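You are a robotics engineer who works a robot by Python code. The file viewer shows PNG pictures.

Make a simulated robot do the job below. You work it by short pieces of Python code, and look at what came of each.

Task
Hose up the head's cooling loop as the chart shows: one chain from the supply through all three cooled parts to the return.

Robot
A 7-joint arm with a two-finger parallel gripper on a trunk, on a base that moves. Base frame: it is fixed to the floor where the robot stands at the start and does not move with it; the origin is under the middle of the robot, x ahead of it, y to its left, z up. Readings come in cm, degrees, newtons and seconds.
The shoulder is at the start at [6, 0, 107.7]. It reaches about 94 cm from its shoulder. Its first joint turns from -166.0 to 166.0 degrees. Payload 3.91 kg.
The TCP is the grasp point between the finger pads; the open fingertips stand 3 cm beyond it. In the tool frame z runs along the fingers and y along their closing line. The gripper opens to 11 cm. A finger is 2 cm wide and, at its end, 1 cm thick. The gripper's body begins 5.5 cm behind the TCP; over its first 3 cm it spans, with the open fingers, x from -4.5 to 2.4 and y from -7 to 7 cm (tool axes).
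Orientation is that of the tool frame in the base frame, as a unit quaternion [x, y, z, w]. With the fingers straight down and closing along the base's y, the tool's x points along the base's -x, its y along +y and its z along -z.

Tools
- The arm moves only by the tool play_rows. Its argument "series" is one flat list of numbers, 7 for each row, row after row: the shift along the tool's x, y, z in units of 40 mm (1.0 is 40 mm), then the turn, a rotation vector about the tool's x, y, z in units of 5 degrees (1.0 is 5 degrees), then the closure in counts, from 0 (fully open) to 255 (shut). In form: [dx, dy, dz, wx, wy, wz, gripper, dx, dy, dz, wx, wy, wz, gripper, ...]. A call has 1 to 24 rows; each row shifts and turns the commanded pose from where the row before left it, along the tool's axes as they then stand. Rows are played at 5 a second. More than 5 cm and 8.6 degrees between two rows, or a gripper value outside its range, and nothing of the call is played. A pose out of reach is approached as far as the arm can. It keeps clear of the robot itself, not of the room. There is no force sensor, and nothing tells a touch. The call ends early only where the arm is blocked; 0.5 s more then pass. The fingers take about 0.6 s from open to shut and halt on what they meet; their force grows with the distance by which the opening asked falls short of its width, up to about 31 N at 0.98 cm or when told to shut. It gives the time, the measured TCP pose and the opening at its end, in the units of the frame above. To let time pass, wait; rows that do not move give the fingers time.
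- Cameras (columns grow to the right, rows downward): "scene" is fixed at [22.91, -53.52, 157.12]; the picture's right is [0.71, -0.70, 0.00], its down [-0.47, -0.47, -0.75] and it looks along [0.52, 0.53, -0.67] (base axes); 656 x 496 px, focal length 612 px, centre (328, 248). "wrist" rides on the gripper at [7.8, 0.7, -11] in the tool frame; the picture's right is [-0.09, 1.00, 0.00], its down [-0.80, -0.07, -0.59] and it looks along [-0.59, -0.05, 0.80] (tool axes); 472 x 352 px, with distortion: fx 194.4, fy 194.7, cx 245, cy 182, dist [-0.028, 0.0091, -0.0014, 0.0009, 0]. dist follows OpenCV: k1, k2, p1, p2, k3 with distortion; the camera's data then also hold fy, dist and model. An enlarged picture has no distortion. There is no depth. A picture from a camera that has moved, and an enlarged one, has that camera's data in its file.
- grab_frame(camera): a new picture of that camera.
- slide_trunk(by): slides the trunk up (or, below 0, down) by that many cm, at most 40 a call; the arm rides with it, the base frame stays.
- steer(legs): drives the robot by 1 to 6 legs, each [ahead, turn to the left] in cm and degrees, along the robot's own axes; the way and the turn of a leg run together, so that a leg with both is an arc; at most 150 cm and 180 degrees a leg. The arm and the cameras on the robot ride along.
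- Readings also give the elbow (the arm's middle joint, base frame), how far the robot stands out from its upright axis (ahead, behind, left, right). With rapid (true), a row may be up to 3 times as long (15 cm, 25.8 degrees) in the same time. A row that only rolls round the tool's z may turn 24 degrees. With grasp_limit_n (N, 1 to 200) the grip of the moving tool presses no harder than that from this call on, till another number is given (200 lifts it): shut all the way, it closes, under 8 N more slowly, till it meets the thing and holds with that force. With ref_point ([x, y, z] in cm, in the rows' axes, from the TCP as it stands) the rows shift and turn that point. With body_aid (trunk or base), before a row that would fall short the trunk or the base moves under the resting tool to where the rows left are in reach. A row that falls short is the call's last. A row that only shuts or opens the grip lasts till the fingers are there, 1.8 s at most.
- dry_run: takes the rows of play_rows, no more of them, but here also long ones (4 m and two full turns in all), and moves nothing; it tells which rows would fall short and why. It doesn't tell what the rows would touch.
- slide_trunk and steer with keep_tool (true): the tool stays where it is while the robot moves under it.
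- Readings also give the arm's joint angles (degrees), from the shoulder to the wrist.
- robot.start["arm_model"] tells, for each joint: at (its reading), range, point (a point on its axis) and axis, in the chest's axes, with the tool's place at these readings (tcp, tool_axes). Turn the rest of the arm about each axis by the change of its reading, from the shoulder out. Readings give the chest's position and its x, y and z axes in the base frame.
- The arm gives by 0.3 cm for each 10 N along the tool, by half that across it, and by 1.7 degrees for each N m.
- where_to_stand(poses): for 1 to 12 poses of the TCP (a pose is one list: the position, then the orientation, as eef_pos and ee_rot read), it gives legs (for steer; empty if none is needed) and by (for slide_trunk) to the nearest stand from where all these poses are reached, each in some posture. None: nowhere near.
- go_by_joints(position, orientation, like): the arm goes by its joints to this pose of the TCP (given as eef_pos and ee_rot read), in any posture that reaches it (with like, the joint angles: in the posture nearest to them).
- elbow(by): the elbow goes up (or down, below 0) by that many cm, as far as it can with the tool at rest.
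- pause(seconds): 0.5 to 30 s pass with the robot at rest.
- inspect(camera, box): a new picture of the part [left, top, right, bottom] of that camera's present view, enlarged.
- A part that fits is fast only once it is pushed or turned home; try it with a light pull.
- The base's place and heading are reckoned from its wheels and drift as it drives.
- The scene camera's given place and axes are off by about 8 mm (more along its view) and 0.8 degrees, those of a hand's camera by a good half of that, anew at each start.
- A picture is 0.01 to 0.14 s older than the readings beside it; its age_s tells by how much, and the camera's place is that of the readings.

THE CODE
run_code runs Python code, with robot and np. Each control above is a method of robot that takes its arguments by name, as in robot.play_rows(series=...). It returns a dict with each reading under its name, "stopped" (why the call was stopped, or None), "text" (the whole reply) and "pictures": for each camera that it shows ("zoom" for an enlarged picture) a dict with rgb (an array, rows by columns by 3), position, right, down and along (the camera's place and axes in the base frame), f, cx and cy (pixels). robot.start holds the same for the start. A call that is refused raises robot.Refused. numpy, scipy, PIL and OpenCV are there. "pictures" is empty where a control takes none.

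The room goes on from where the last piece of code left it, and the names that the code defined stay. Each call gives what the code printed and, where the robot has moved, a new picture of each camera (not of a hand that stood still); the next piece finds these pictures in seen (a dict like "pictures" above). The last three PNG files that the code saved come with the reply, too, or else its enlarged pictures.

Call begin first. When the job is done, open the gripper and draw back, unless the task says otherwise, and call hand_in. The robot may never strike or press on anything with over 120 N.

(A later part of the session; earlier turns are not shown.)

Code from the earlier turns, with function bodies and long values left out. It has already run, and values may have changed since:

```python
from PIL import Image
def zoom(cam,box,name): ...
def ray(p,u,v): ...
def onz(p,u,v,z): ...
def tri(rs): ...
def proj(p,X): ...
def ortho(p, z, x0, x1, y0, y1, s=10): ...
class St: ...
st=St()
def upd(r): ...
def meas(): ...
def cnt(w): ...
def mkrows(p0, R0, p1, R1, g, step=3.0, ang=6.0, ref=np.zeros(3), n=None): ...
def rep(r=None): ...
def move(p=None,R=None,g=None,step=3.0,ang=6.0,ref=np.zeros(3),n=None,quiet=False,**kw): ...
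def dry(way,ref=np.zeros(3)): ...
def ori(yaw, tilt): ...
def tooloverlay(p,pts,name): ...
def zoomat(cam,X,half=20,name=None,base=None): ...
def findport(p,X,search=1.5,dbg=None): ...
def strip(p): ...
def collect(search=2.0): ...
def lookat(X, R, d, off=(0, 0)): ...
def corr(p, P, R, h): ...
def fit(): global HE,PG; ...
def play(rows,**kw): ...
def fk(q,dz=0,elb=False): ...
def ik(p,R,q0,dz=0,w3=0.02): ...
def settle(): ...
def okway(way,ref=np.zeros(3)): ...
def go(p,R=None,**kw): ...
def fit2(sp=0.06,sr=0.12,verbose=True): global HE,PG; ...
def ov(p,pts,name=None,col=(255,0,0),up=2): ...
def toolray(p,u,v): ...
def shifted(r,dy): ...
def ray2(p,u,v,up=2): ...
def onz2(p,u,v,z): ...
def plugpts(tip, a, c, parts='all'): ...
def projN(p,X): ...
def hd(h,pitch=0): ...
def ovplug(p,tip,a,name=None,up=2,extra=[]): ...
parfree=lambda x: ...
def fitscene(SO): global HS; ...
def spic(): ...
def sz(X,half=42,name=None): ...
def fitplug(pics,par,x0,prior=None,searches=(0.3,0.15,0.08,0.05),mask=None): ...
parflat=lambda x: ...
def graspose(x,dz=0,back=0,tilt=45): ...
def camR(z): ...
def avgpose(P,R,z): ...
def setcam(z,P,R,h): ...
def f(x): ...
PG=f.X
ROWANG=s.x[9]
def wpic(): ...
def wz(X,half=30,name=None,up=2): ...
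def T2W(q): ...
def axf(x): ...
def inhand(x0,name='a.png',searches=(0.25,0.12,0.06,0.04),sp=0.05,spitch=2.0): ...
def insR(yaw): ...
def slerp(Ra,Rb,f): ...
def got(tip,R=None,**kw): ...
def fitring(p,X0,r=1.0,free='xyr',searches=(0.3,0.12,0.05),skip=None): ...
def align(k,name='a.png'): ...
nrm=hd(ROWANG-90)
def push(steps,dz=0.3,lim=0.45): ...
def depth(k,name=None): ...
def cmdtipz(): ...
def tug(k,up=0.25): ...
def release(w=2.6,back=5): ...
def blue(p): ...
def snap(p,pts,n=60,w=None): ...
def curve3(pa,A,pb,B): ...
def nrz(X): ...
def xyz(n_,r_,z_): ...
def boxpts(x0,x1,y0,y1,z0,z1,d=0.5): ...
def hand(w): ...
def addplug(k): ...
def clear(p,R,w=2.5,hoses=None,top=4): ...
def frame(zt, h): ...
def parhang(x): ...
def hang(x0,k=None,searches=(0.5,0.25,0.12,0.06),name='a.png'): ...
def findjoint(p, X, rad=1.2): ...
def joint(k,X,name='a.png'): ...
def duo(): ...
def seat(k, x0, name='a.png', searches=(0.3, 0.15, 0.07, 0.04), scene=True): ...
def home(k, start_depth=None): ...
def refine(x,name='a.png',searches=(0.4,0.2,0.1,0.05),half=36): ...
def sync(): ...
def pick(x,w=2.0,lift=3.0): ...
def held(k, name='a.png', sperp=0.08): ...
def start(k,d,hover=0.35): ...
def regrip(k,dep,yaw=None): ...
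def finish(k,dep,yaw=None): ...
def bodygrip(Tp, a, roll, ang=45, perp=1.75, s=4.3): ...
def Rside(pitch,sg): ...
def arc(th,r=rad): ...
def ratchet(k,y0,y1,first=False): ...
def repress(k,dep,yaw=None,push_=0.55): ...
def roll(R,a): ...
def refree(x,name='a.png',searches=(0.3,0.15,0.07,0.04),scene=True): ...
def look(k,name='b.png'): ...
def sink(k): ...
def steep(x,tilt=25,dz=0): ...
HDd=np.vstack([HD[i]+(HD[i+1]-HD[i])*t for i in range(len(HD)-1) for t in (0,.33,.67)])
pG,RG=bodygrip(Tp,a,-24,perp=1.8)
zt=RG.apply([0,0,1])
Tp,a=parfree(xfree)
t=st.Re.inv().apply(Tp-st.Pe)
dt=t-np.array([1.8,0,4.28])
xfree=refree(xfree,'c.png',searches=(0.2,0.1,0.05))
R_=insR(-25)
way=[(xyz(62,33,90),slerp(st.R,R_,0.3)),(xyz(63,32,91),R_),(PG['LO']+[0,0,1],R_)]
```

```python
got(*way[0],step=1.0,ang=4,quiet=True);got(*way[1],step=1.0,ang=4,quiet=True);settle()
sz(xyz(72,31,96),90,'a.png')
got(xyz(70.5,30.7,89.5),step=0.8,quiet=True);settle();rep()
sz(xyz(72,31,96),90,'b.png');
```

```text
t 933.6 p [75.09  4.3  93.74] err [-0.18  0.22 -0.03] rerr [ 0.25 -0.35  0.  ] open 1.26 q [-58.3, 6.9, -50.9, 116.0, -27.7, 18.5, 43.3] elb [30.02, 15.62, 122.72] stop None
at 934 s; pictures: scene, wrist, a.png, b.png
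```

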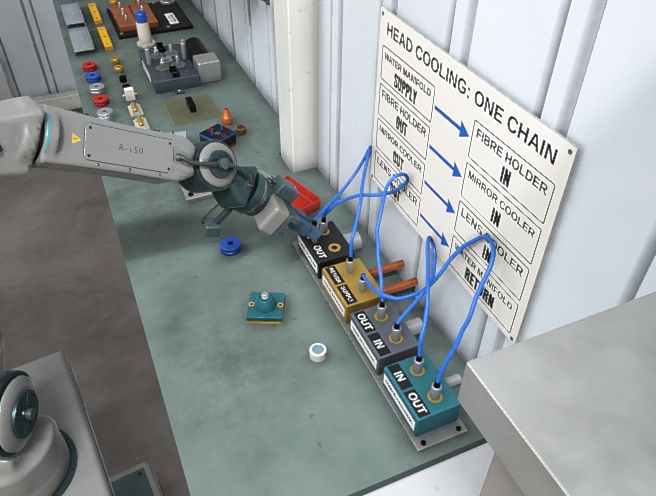

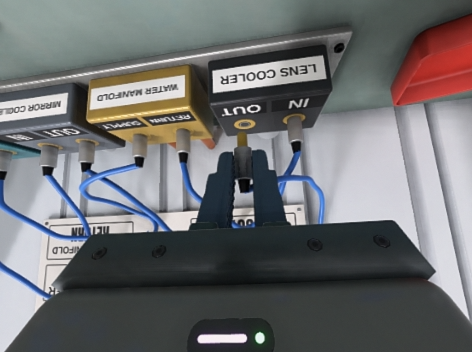

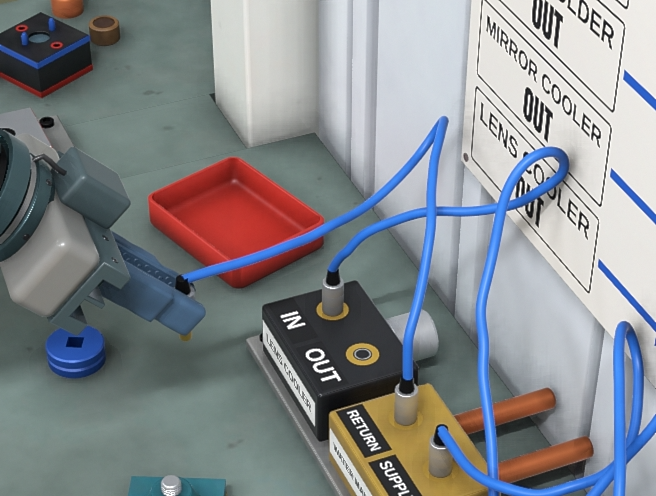

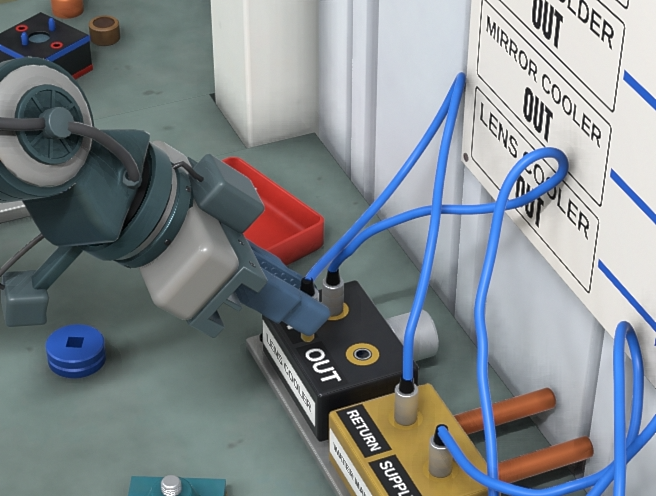

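```python
got(PG['LO']+[0,0,1.0],step=0.6,quiet=True);settle();rep()
sz(xyz(72,31,96),90,'c.png')
sync();look('LO','b.png')
```

```text
t 935.9 p [78.47  2.99 92.3 ] err [-0.13  0.18 -0.05] rerr [ 0.22 -0.3   0.13] open 1.26 q [-46.0, 13.2, -41.8, 111.3, -15.3, 16.0, 32.0] elb [34.37, 16.58, 121.67] stop None
tip-port [-0.18  0.14  0.97] ring off [-0.12 -0.05  0.  ] err [0. 0. 0.]
at 936 s; pictures: scene, wrist, c.png, b.png
```

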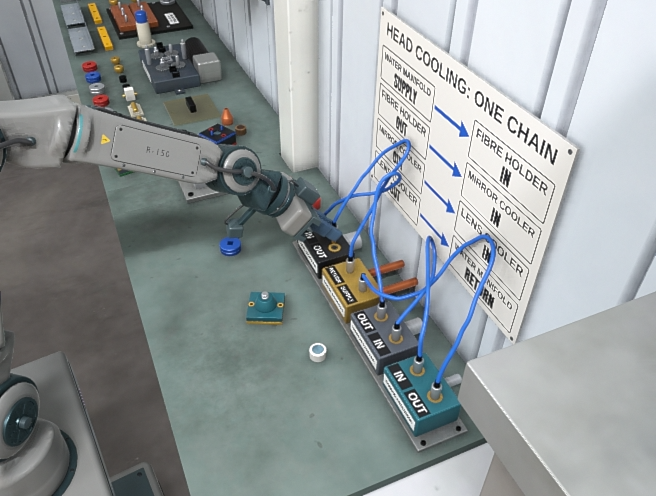

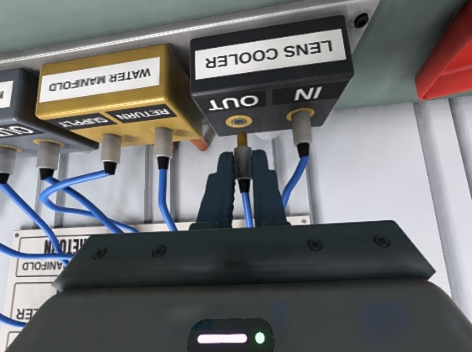

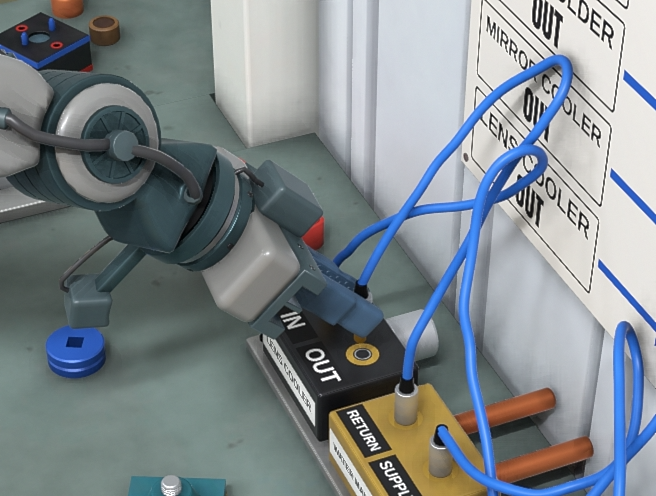

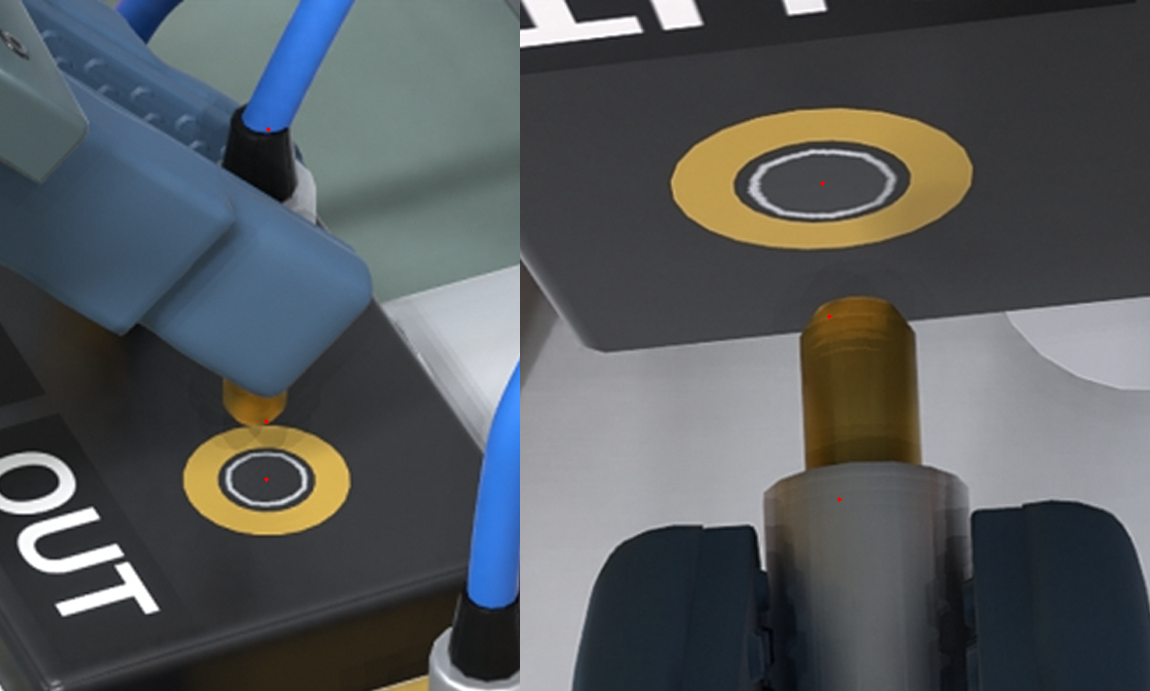

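```python
move(st.p+xyz(0.09,-0.2,-0.55),step=0.4,quiet=True);settle();look('LO','b.png')
```

```text
tip-port [-0.01 -0.05  0.52] ring off [ 0.13 -0.05  0.  ] err [0.08 0.   0.11]
at 938 s; pictures: scene, wrist, b.png
```

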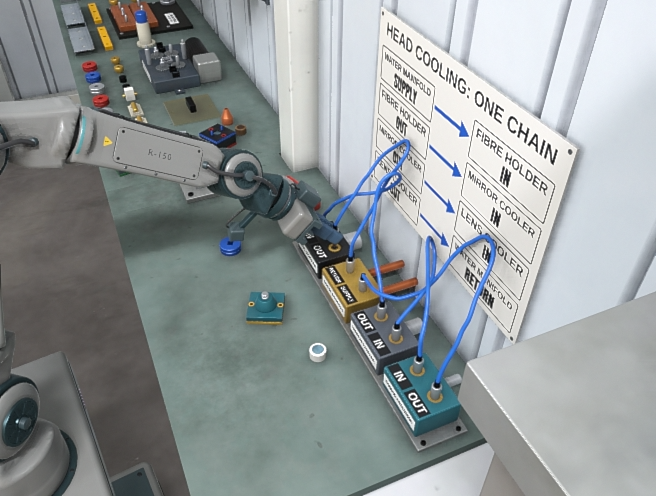

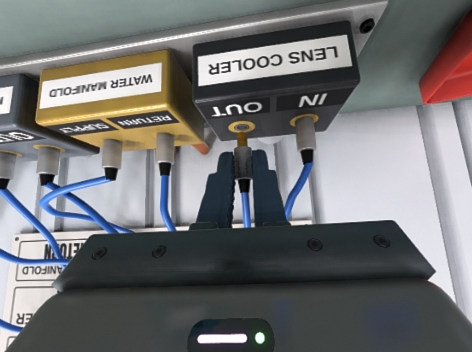

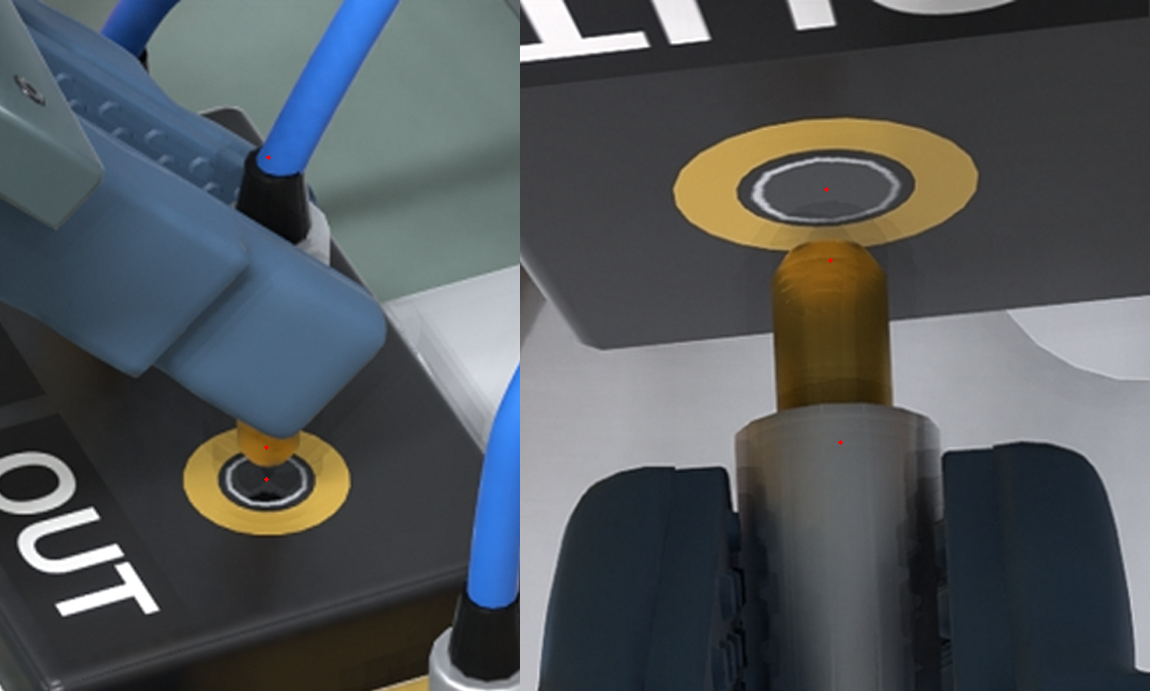

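```python
st.ih=np.array([1.76,0,4.40,45.5,0]);st.tip=st.ih[:3].copy();st.ax=axf(st.ih)
move(st.p-[0,0,0.7],step=0.2,quiet=True)
dep=sink('LO');look('LO','c.png')
```

```text
depth 0.24 err [ 0.07 -0.    0.15] 1.26
depth 0.38 err [-0.07  0.07  0.22] 1.26
depth 0.61 err [0.02 0.02 0.1 ] 1.26
depth 0.69 err [0.05 0.05 0.33] 1.26
tip-port [ 0.1   0.01 -0.64] ring off [ 0.22 -0.01  0.  ] err [0.05 0.05 0.33]
at 942 s; pictures: scene, wrist, b.png, c.png
```

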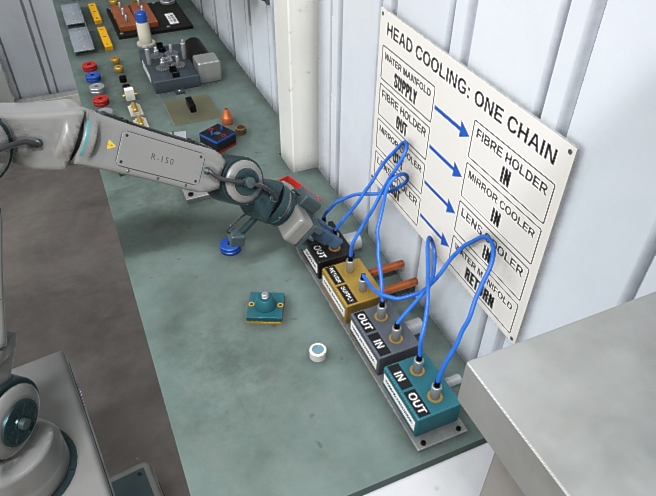

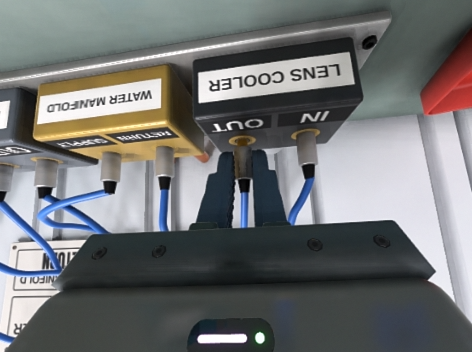

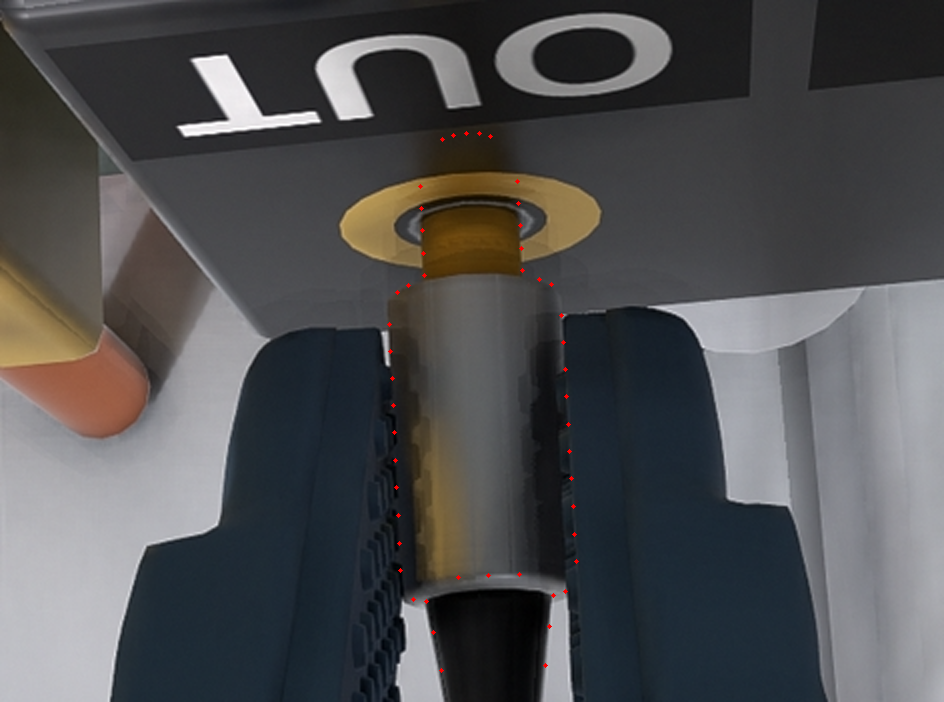

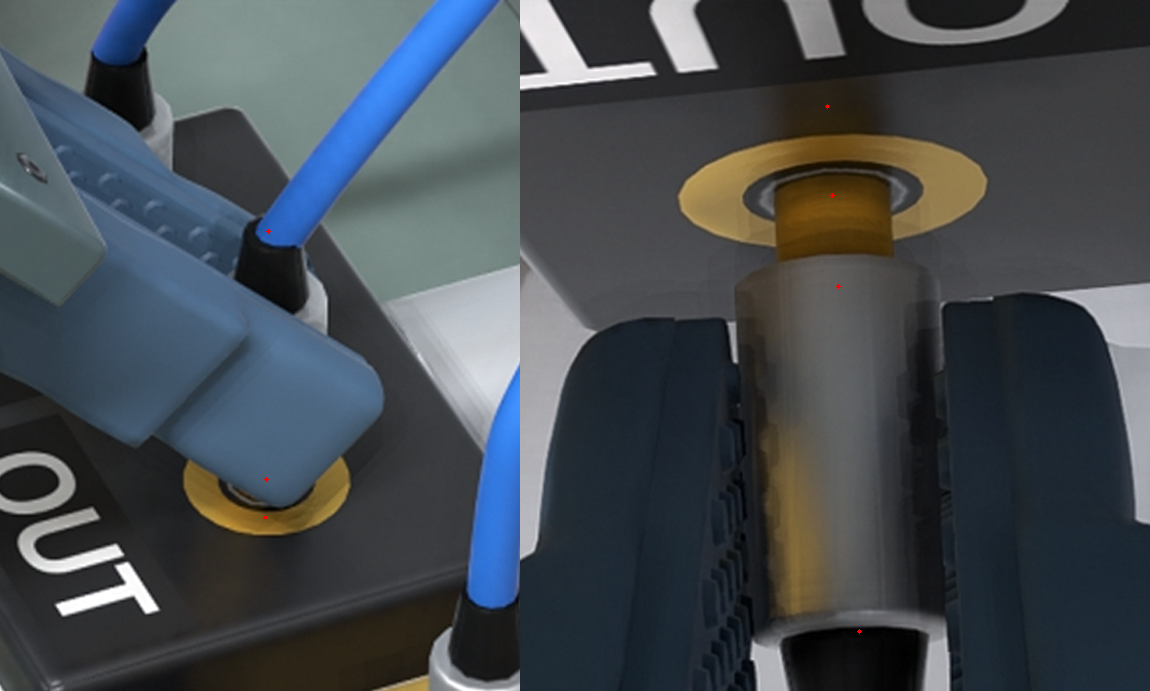

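```python
d=home('LO')
if d>1.2:
    d=tug('LO',0.2)
    if d>1.18:
        release(2.5,5);addplug('LO');seat('LO',[1.3,0,0],'b.png')
sz(xyz(74,20,96),110,'c.png');
```

```text
cmd -1.27 depth 0.80 err [0.08 0.06 0.46]
cmd -1.57 depth 0.91 err [-0.01  0.02  0.67]
cmd -1.71 depth 0.97 err [ 0.07 -0.06  0.75]
cmd -1.85 depth 1.27 err [0.03 0.02 0.63]
final depth 1.27 [0.03 0.02 0.73]
cmd tip z -1.18 tip z -1.21 err n,row,z [ 0.02  0.02 -0.02] rerr [0.15 0.22 0.24] 1.26
depth under pull 1.28
t 950.6 p [75.21  4.19 94.32] err [-0.03 -0.05  0.29] rerr [0.18 0.09 0.21] open 2.47 q [-61.5, 7.1, -54.6, 115.3, -23.8, 19.2, 39.3] elb [30.26, 15.62, 122.66] stop None
LO depth 1.27 lean [-0.88  0.63] off [-0. -0.] e 0.006 err [ 0.04 -0.13  0.28]
at 951 s; pictures: scene, wrist, a.png, b.png, c.png
```

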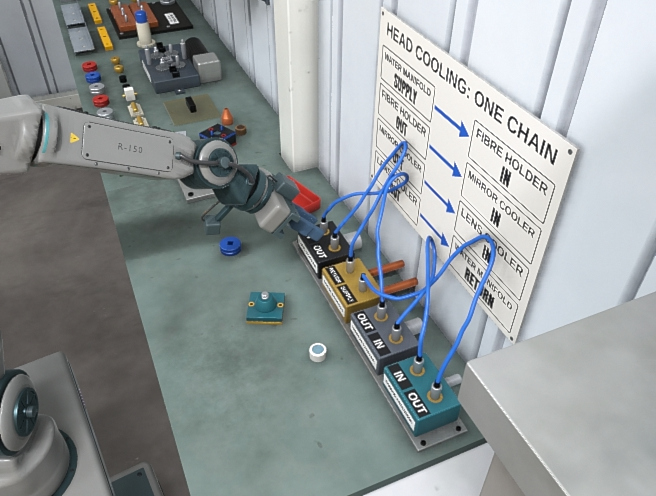

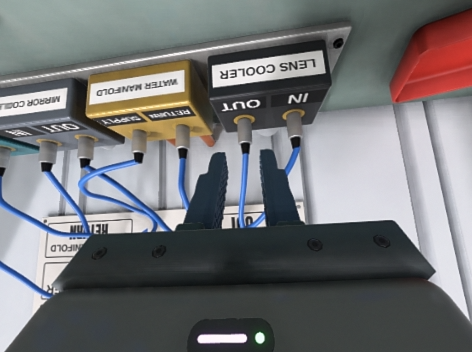

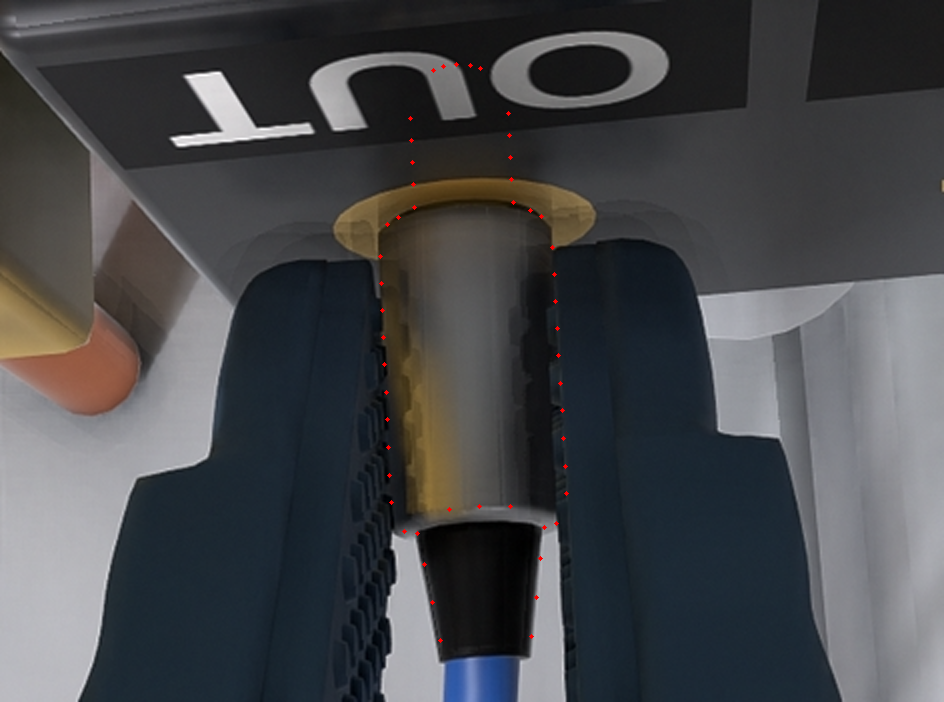

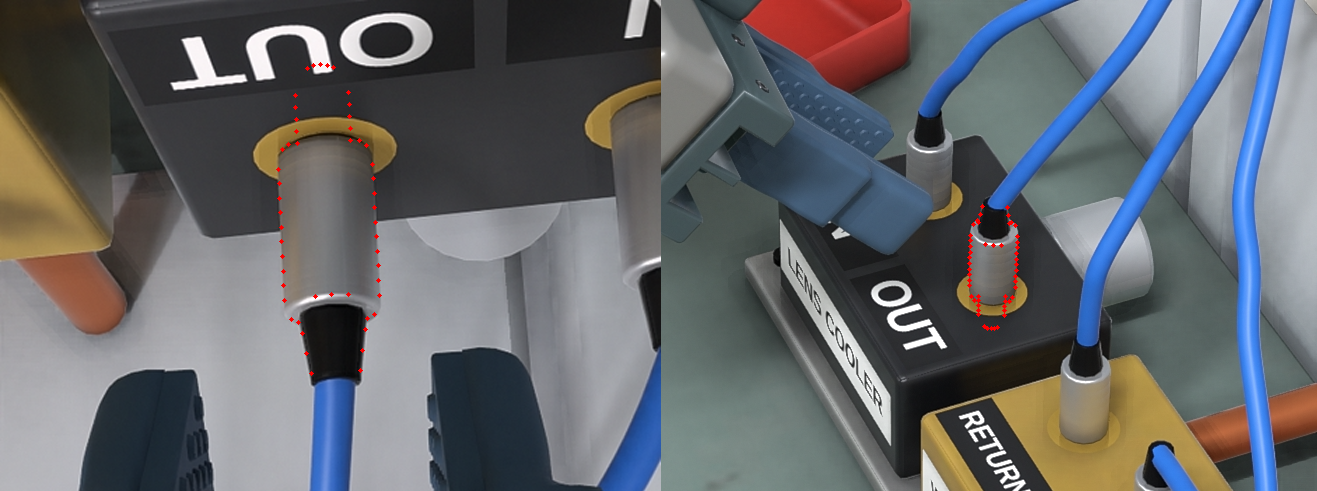

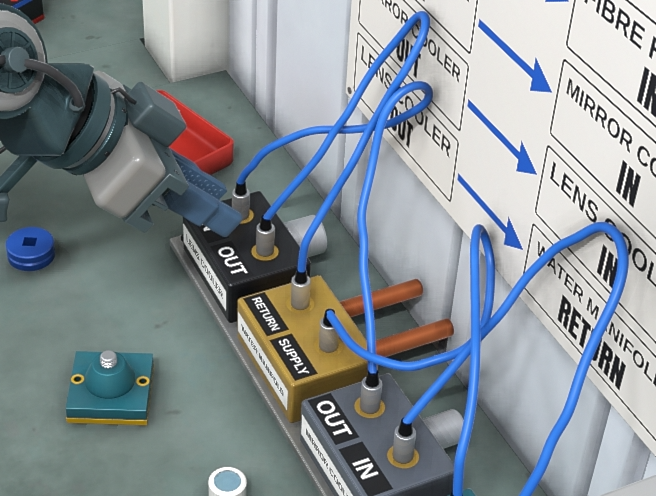

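```python
sync()
regrip('LO',1.27,-25)
for i in range(4):
    move(st.p+[0,0,-0.25],step=0.2,quiet=True);settle();d=depth('LO');e=nrz(st.Pe-st.p);print('depth %.2f'%d,'err',e)
    if e[2]>0.7: break
move(st.p+[0,0,e[2]+0.25],step=0.25,quiet=True);settle();print('pull: depth %.2f'%depth('LO','a.png'),'err',nrz(st.Pe-st.p))
move(st.p+[0,0,-0.5],step=0.25,quiet=True);settle();print('depth %.2f'%depth('LO'),'err',nrz(st.Pe-st.p))
move(st.p+[0,0,0.2],quiet=True)
release(2.5,5);seat('LO',[1.3,0,0],'b.png');
```

```text
fix [ 0.28 -0.1  -0.03] 0.005
t 956.7 p [78.6   2.9  90.02] err [ 0.07  0.14 -0.09] rerr [-0.27  0.13 -0.25] open 1.25 q [-47.4, 16.2, -44.3, 112.9, -12.4, 12.4, 30.4] elb [35.65, 17.94, 120.98] stop None
in hand shift [-0.08 -0.02]
depth 1.28
depth 1.28 err [0.09 0.15 0.17]
depth 1.28 err [-0.04  0.18  0.38]
depth 1.37 err [-0.01 -0.04  0.49]
depth 1.37 err [-0.    0.05  0.83]
pull: depth 1.37 err [-0.    0.05 -0.22]
depth 1.37 err [0.03 0.13 0.25]
t 967.0 p [75.56  4.18 93.86] err [ 0.23 -0.07 -0.07] rerr [-0.3  -0.02 -0.26] open 2.45 q [-63.0, 8.8, -56.5, 115.1, -23.2, 18.6, 39.6] elb [30.73, 16.46, 122.5] stop None
LO depth 1.34 lean [-1.41 -0.16] off [-0.  0.] e 0.005 err [ 0.18  0.04 -0.07]
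at 967 s; pictures: scene, wrist, c.png, a.png, b.png
```

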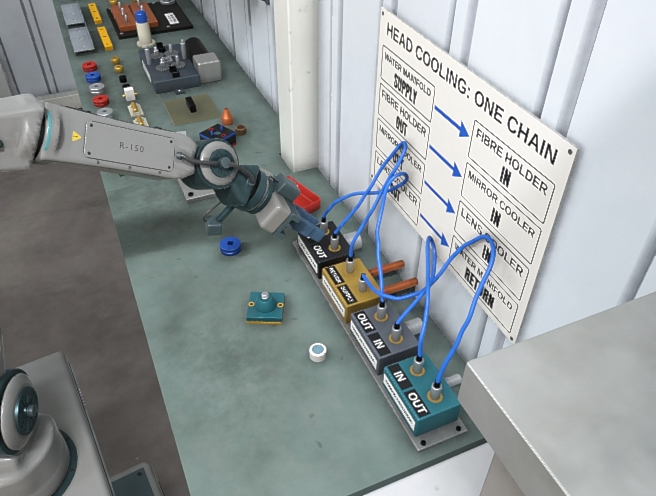

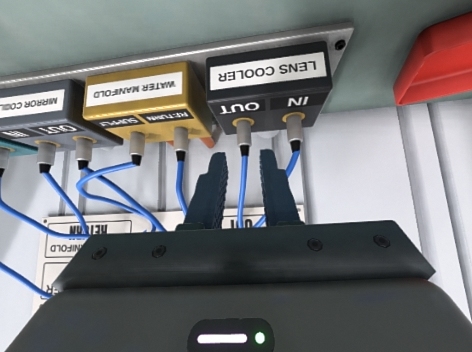

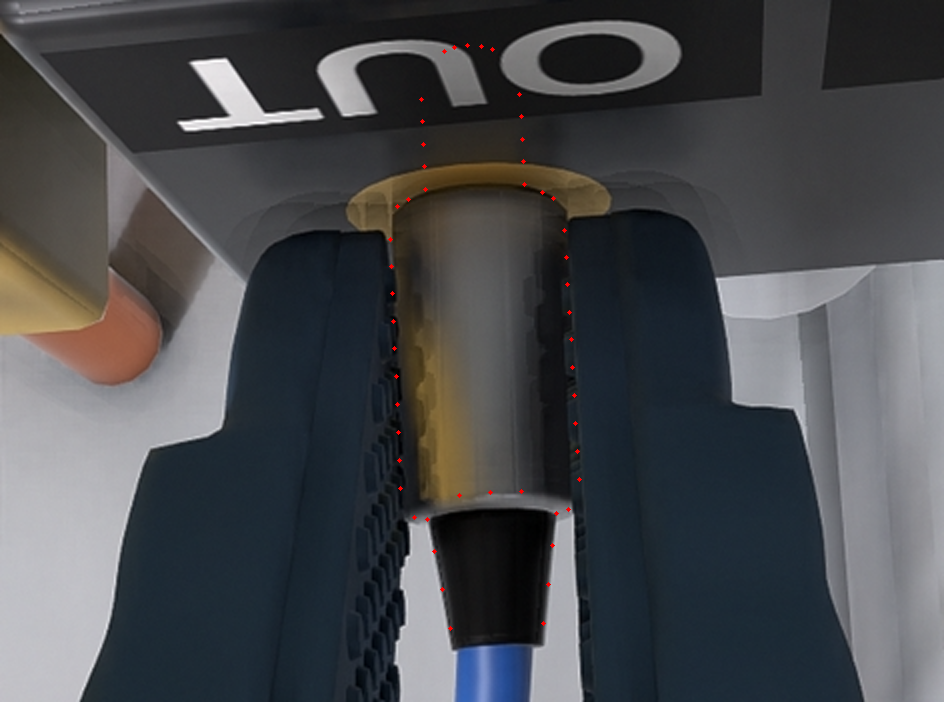

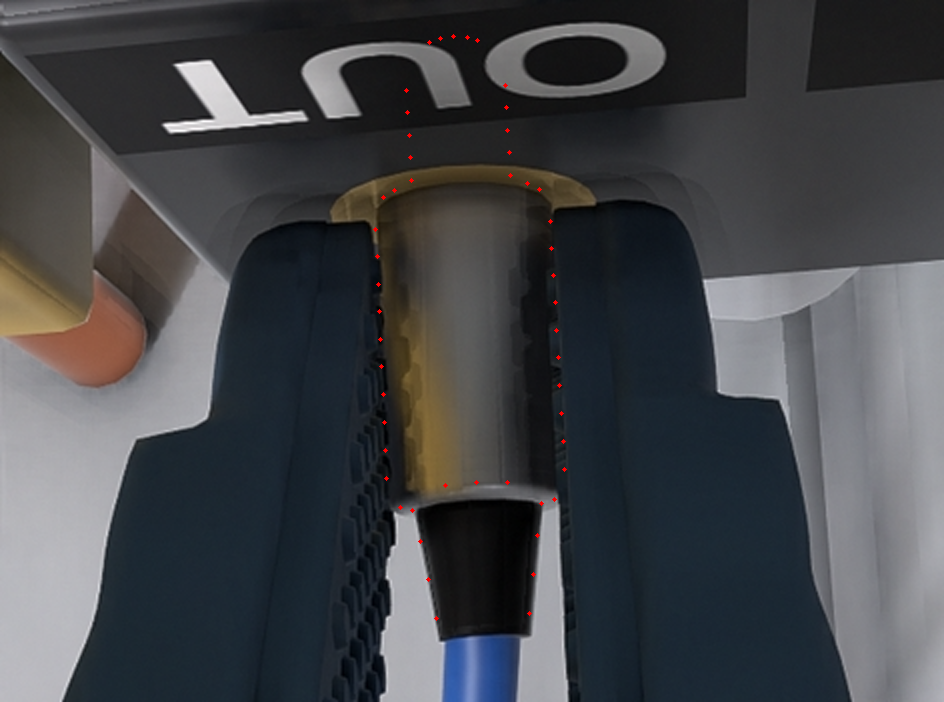

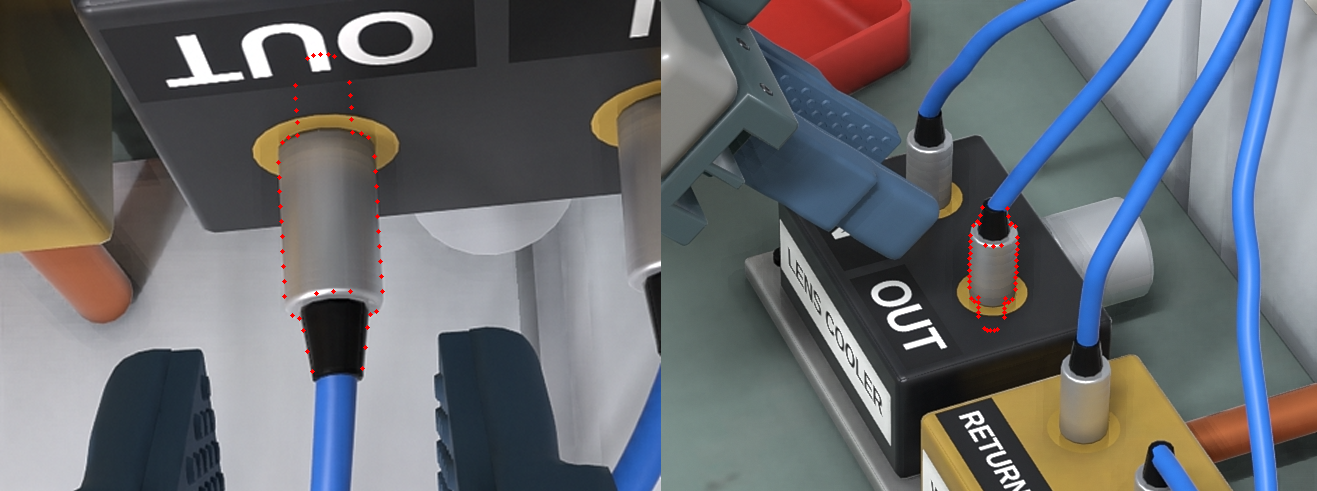

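```python
st.ih=np.array([1.80,0,4.28,45,0]);st.tip=st.ih[:3].copy()
Rv=ori(ROWANG-90,45);tiles=[];out={}
go(st.p+xyz(-2,0,0.5),quiet=True)
for k in ['LI','LO','RE','SU','MO','MI','FI','FO']:
    got(PG[k]+xyz(-6,0,2.5),Rv,quiet=True)
    out[k]=seat(k,[1.3,0,0],'t.png');tiles.append(np.array(Image.open('t.png'))[:,130:530])
H=min(t.shape[0] for t in tiles)
Image.fromarray(np.vstack([np.hstack([t[:H] for t in tiles[:4]]),np.hstack([t[:H] for t in tiles[4:]])])).save('a.png')
```

```text
LI depth 1.34 lean [-0.73  0.63] off [ 0.01 -0.02] e 0.006 err [ 0.21 -0.08 -0.01]
LO depth 1.34 lean [-1.4  -0.16] off [-0.  0.] e 0.005 err [ 0.07  0.06 -0.02]
RE depth 1.33 lean [-1.29 -0.15] off [-0.02  0.  ] e 0.005 err [-0.01  0.04  0.04]
SU depth 1.33 lean [0.02 0.02] off [-0.02  0.  ] e 0.004 err [-0.02  0.12  0.02]
MO depth 1.34 lean [-1.23 -0.26] off [-0.01 -0.  ] e 0.005 err [-0.17  0.05 -0.06]
MI depth 1.30 lean [ 0.05 -0.77] off [-0.01 -0.  ] e 0.005 err [-0.19 -0.06  0.03]
FI depth 1.33 lean [-0.84 -0.39] off [-0.02 -0.02] e 0.004 err [-0.09  0.19  0.03]
FO depth 1.33 lean [-0.56 -0.34] off [-0.02 -0.01] e 0.004 err [-0.11  0.06  0.07]
at 979 s; pictures: scene, wrist, t.png, a.png
```

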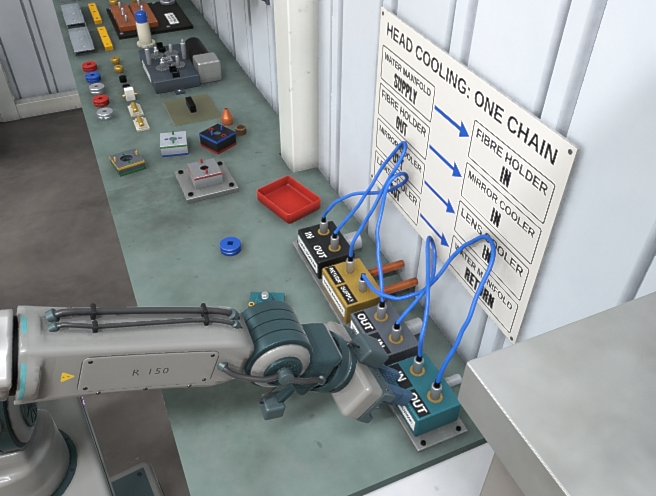

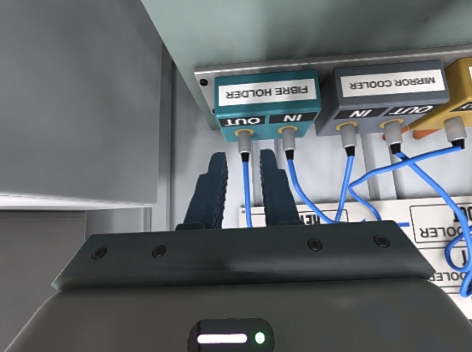

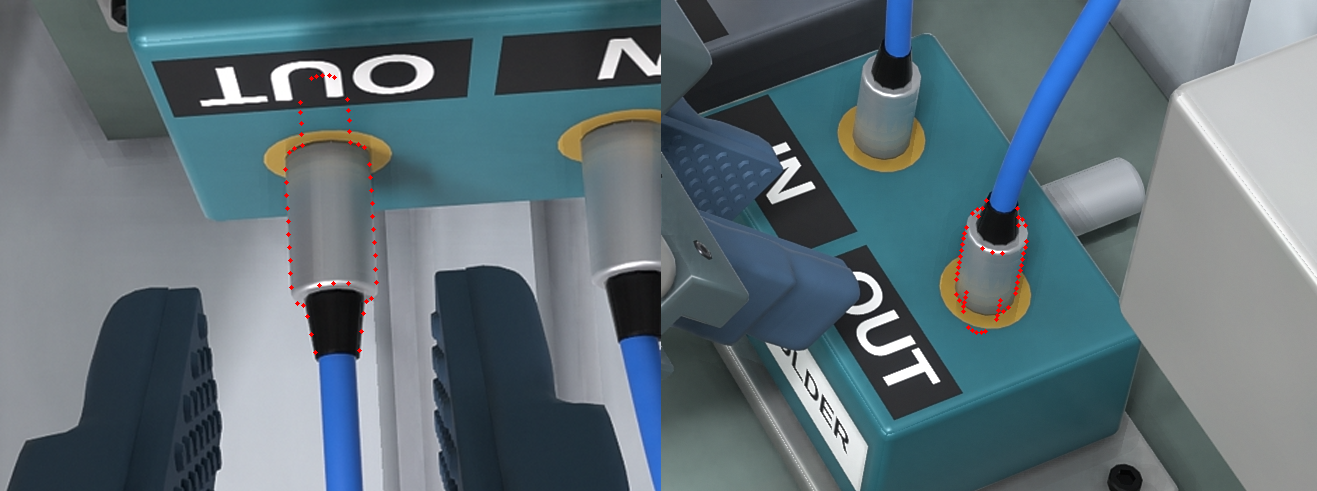

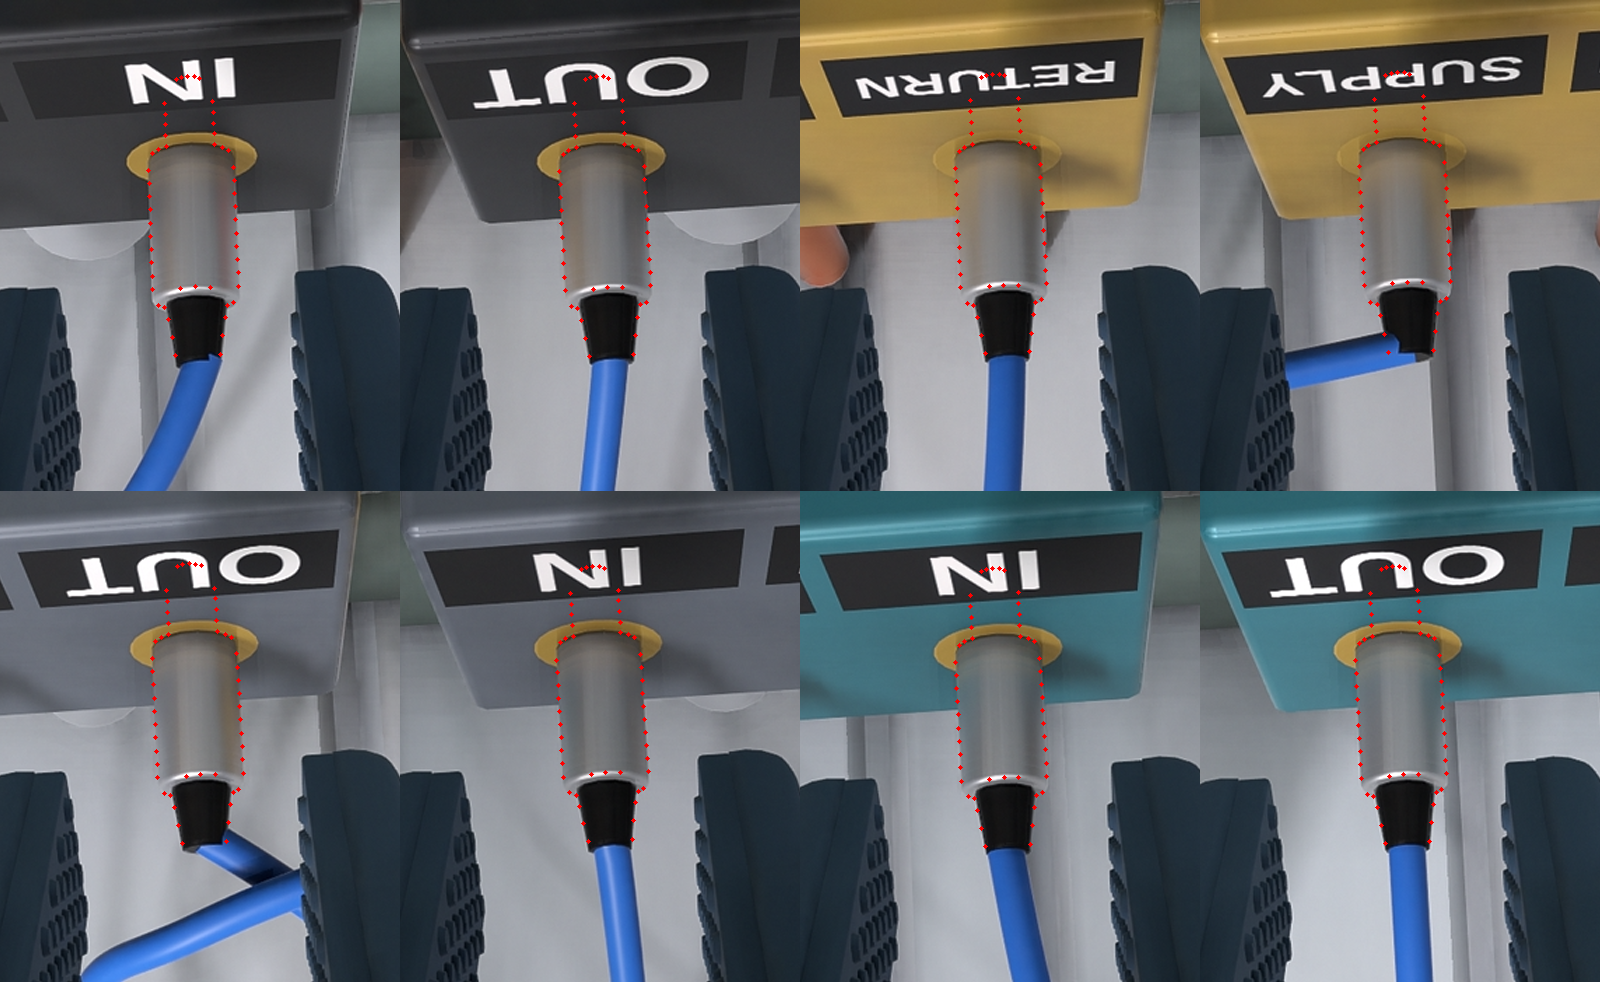

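```python
k='FI';Tp=PG[k]+[0,0,-1.3]
for yw in (-6,-30,-54):
    R=ori(yw,45);print(yw,clear(Tp-R.apply(st.tip),R,2.4,top=6))
R=ori(-6,45);print(okway([(Tp+R.apply([0,0,-6]),R),(Tp,R),(Tp,ori(-30,45)),(Tp,ori(-54,45))],st.tip))
got(Tp+R.apply([0,0,-6])+[0,0,0.5],R,quiet=True)
ratchet('FI',-6,-54)
sz(xyz(76,12,96),100,'a.png');
```

```text
-6 [('fing-blkFO', 0.31), ('fing-plugFI', 0.34), ('fing-plugFO', 1.19), ('fing-blkMI', 2.07), ('fing-plugMI', 3.37), ('fing-plate', 4.49)]
-30 [('fing-blkFO', 0.31), ('fing-plugFI', 0.4), ('fing-plugFO', 1.64), ('fing-blkMI', 1.83), ('fing-plugMI', 2.92), ('fing-plate', 4.49)]
-54 [('fing-plugFI', 0.23), ('fing-blkFO', 0.31), ('fing-plugFO', 1.79), ('fing-plugMI', 1.8), ('fing-blkMI', 1.85), ('body-plugMO', 2.93)]
True
fix [-0.08 -0.06 -0.07] 0.005
t 988.8 p [ 68.72 -23.4   90.09] err [0.03 0.01 0.14] rerr [-0.33 -0.18 -0.21] open 1.3 q [-131.8, -17.3, -145.1, 109.5, -67.4, 27.0, 76.0] elb [31.69, 1.1, 120.58] stop None
depth 1.326507717577428
at 989 s; pictures: scene, wrist, a.png
```

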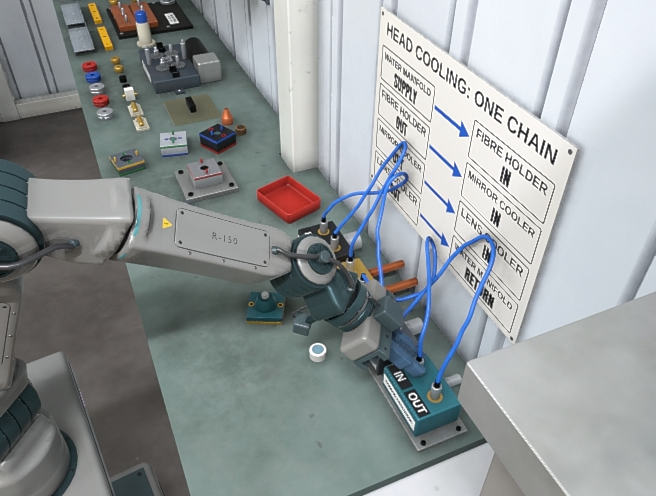

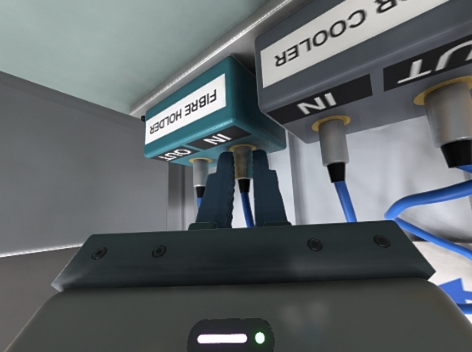

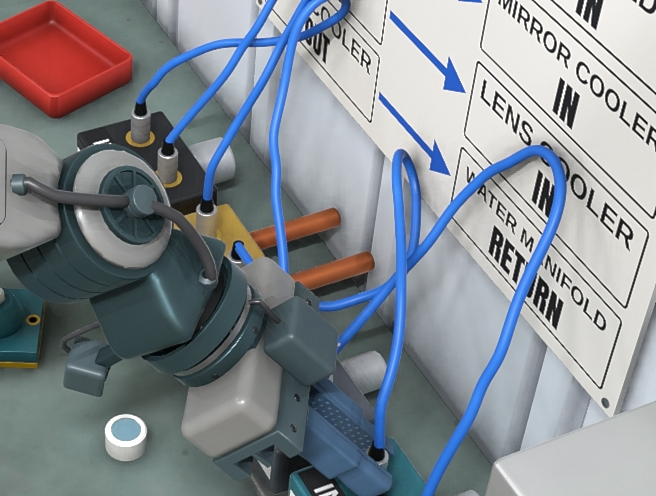

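```python
R=ori(-6,45);print(okway([(Tp,ori(-30,45)),(Tp,R),(Tp,ori(-30,45)),(Tp,ori(-52,45))],st.tip))
ratchet('FI',-6,-52)
sz(xyz(76,12,96),100,'a.png');
```

```text
True
fix [-0.01  0.12 -0.15] 0.001
t 998.8 p [ 68.78 -23.41  89.94] err [ 0.01 -0.11  0.07] rerr [-0.61 -0.13 -0.08] open 1.27 q [-117.1, -21.8, -126.7, 109.8, -75.7, 31.8, 78.5] elb [29.7, -2.31, 119.62] stop None
depth 1.3692089393233573
at 999 s; pictures: scene, wrist, a.png
```

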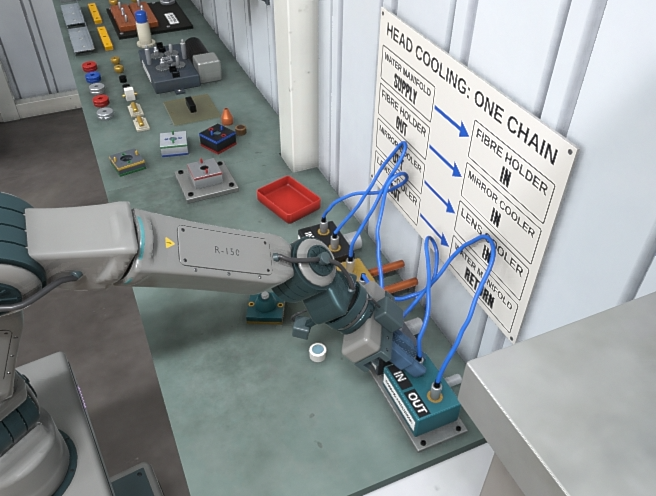

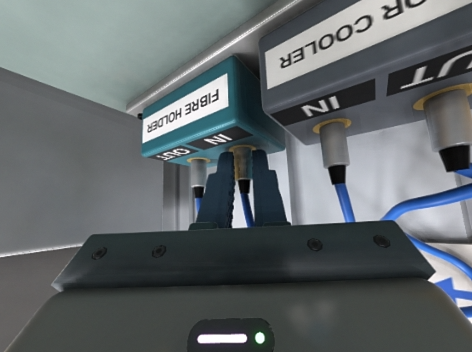

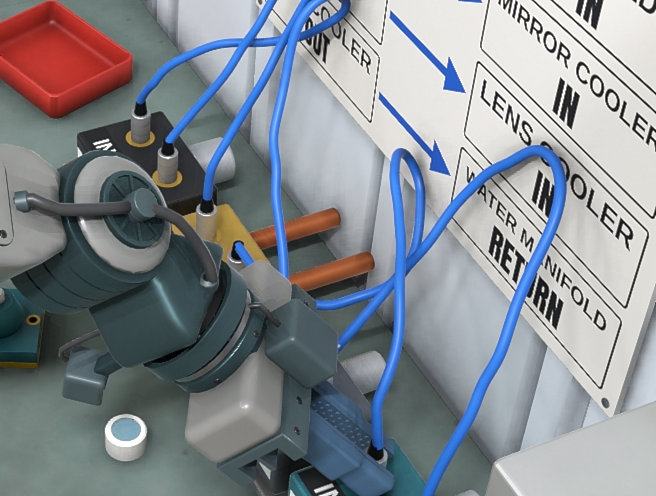

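```python
move(st.p+[0,0,-0.3],quiet=True,grasp_limit_n=200);settle();move(st.p+[0,0,0.3],quiet=True)
release(2.5,5);seat('FI',[1.3,0,0],'c.png')
Ra=ori(-21,45)
way=[(xyz(60,8,100),Ra),(xyz(60,12,102),roll(Ra,-90)),(xyz(64,12,102),roll(ori(-21,55),-178))]
print(okway(way))
for p_,R_ in way: print(clear(p_,R_,2.5))
for p_,R_ in way: go(p_,R_,ang=7,quiet=True)
settle();rep()
w_=wz(xyz(78,12,96),110,'b.png');zs=sz(xyz(76,12,96),100,'a.png')
```

```text
t 1002.2 p [ 66.71 -20.46  93.91] err [ 0.11  0.05 -0.  ] rerr [-0.2  -0.21 -0.17] open 2.52 q [-107.1, -14.4, -116.5, 112.3, -64.0, 32.0, 70.5] elb [27.18, 2.0, 121.89] stop None
FI depth 1.32 lean [ 0.15 -1.11] off [-0.01  0.01] e 0.003 err [0.13 0.08 0.02]
True
[('fing-plugMI', 13.18), ('fing-lens', 13.26), ('fing-blkMI', 13.32), ('fing-plugMO', 13.37)]
[('fing-lens', 14.35), ('fing-plugMO', 14.43), ('fing-plugMI', 14.57), ('fing-blkMI', 14.75)]
[('fing-plugMO', 11.5), ('fing-plugMI', 11.5), ('fing-plugSU', 12.38), ('fing-blkMI', 13.1)]
t 1011.2 p [ 64.23 -11.72 101.93] err [ 0.19  0.04 -0.07] rerr [-0.09 -0.1  -0.33] open 2.52 q [-78.9, -48.9, -60.1, 121.4, -82.9, 48.8, -123.1] elb [14.3, -13.3, 111.57] stop None
at 1011 s; pictures: scene, wrist, c.png, b.png, a.png
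```

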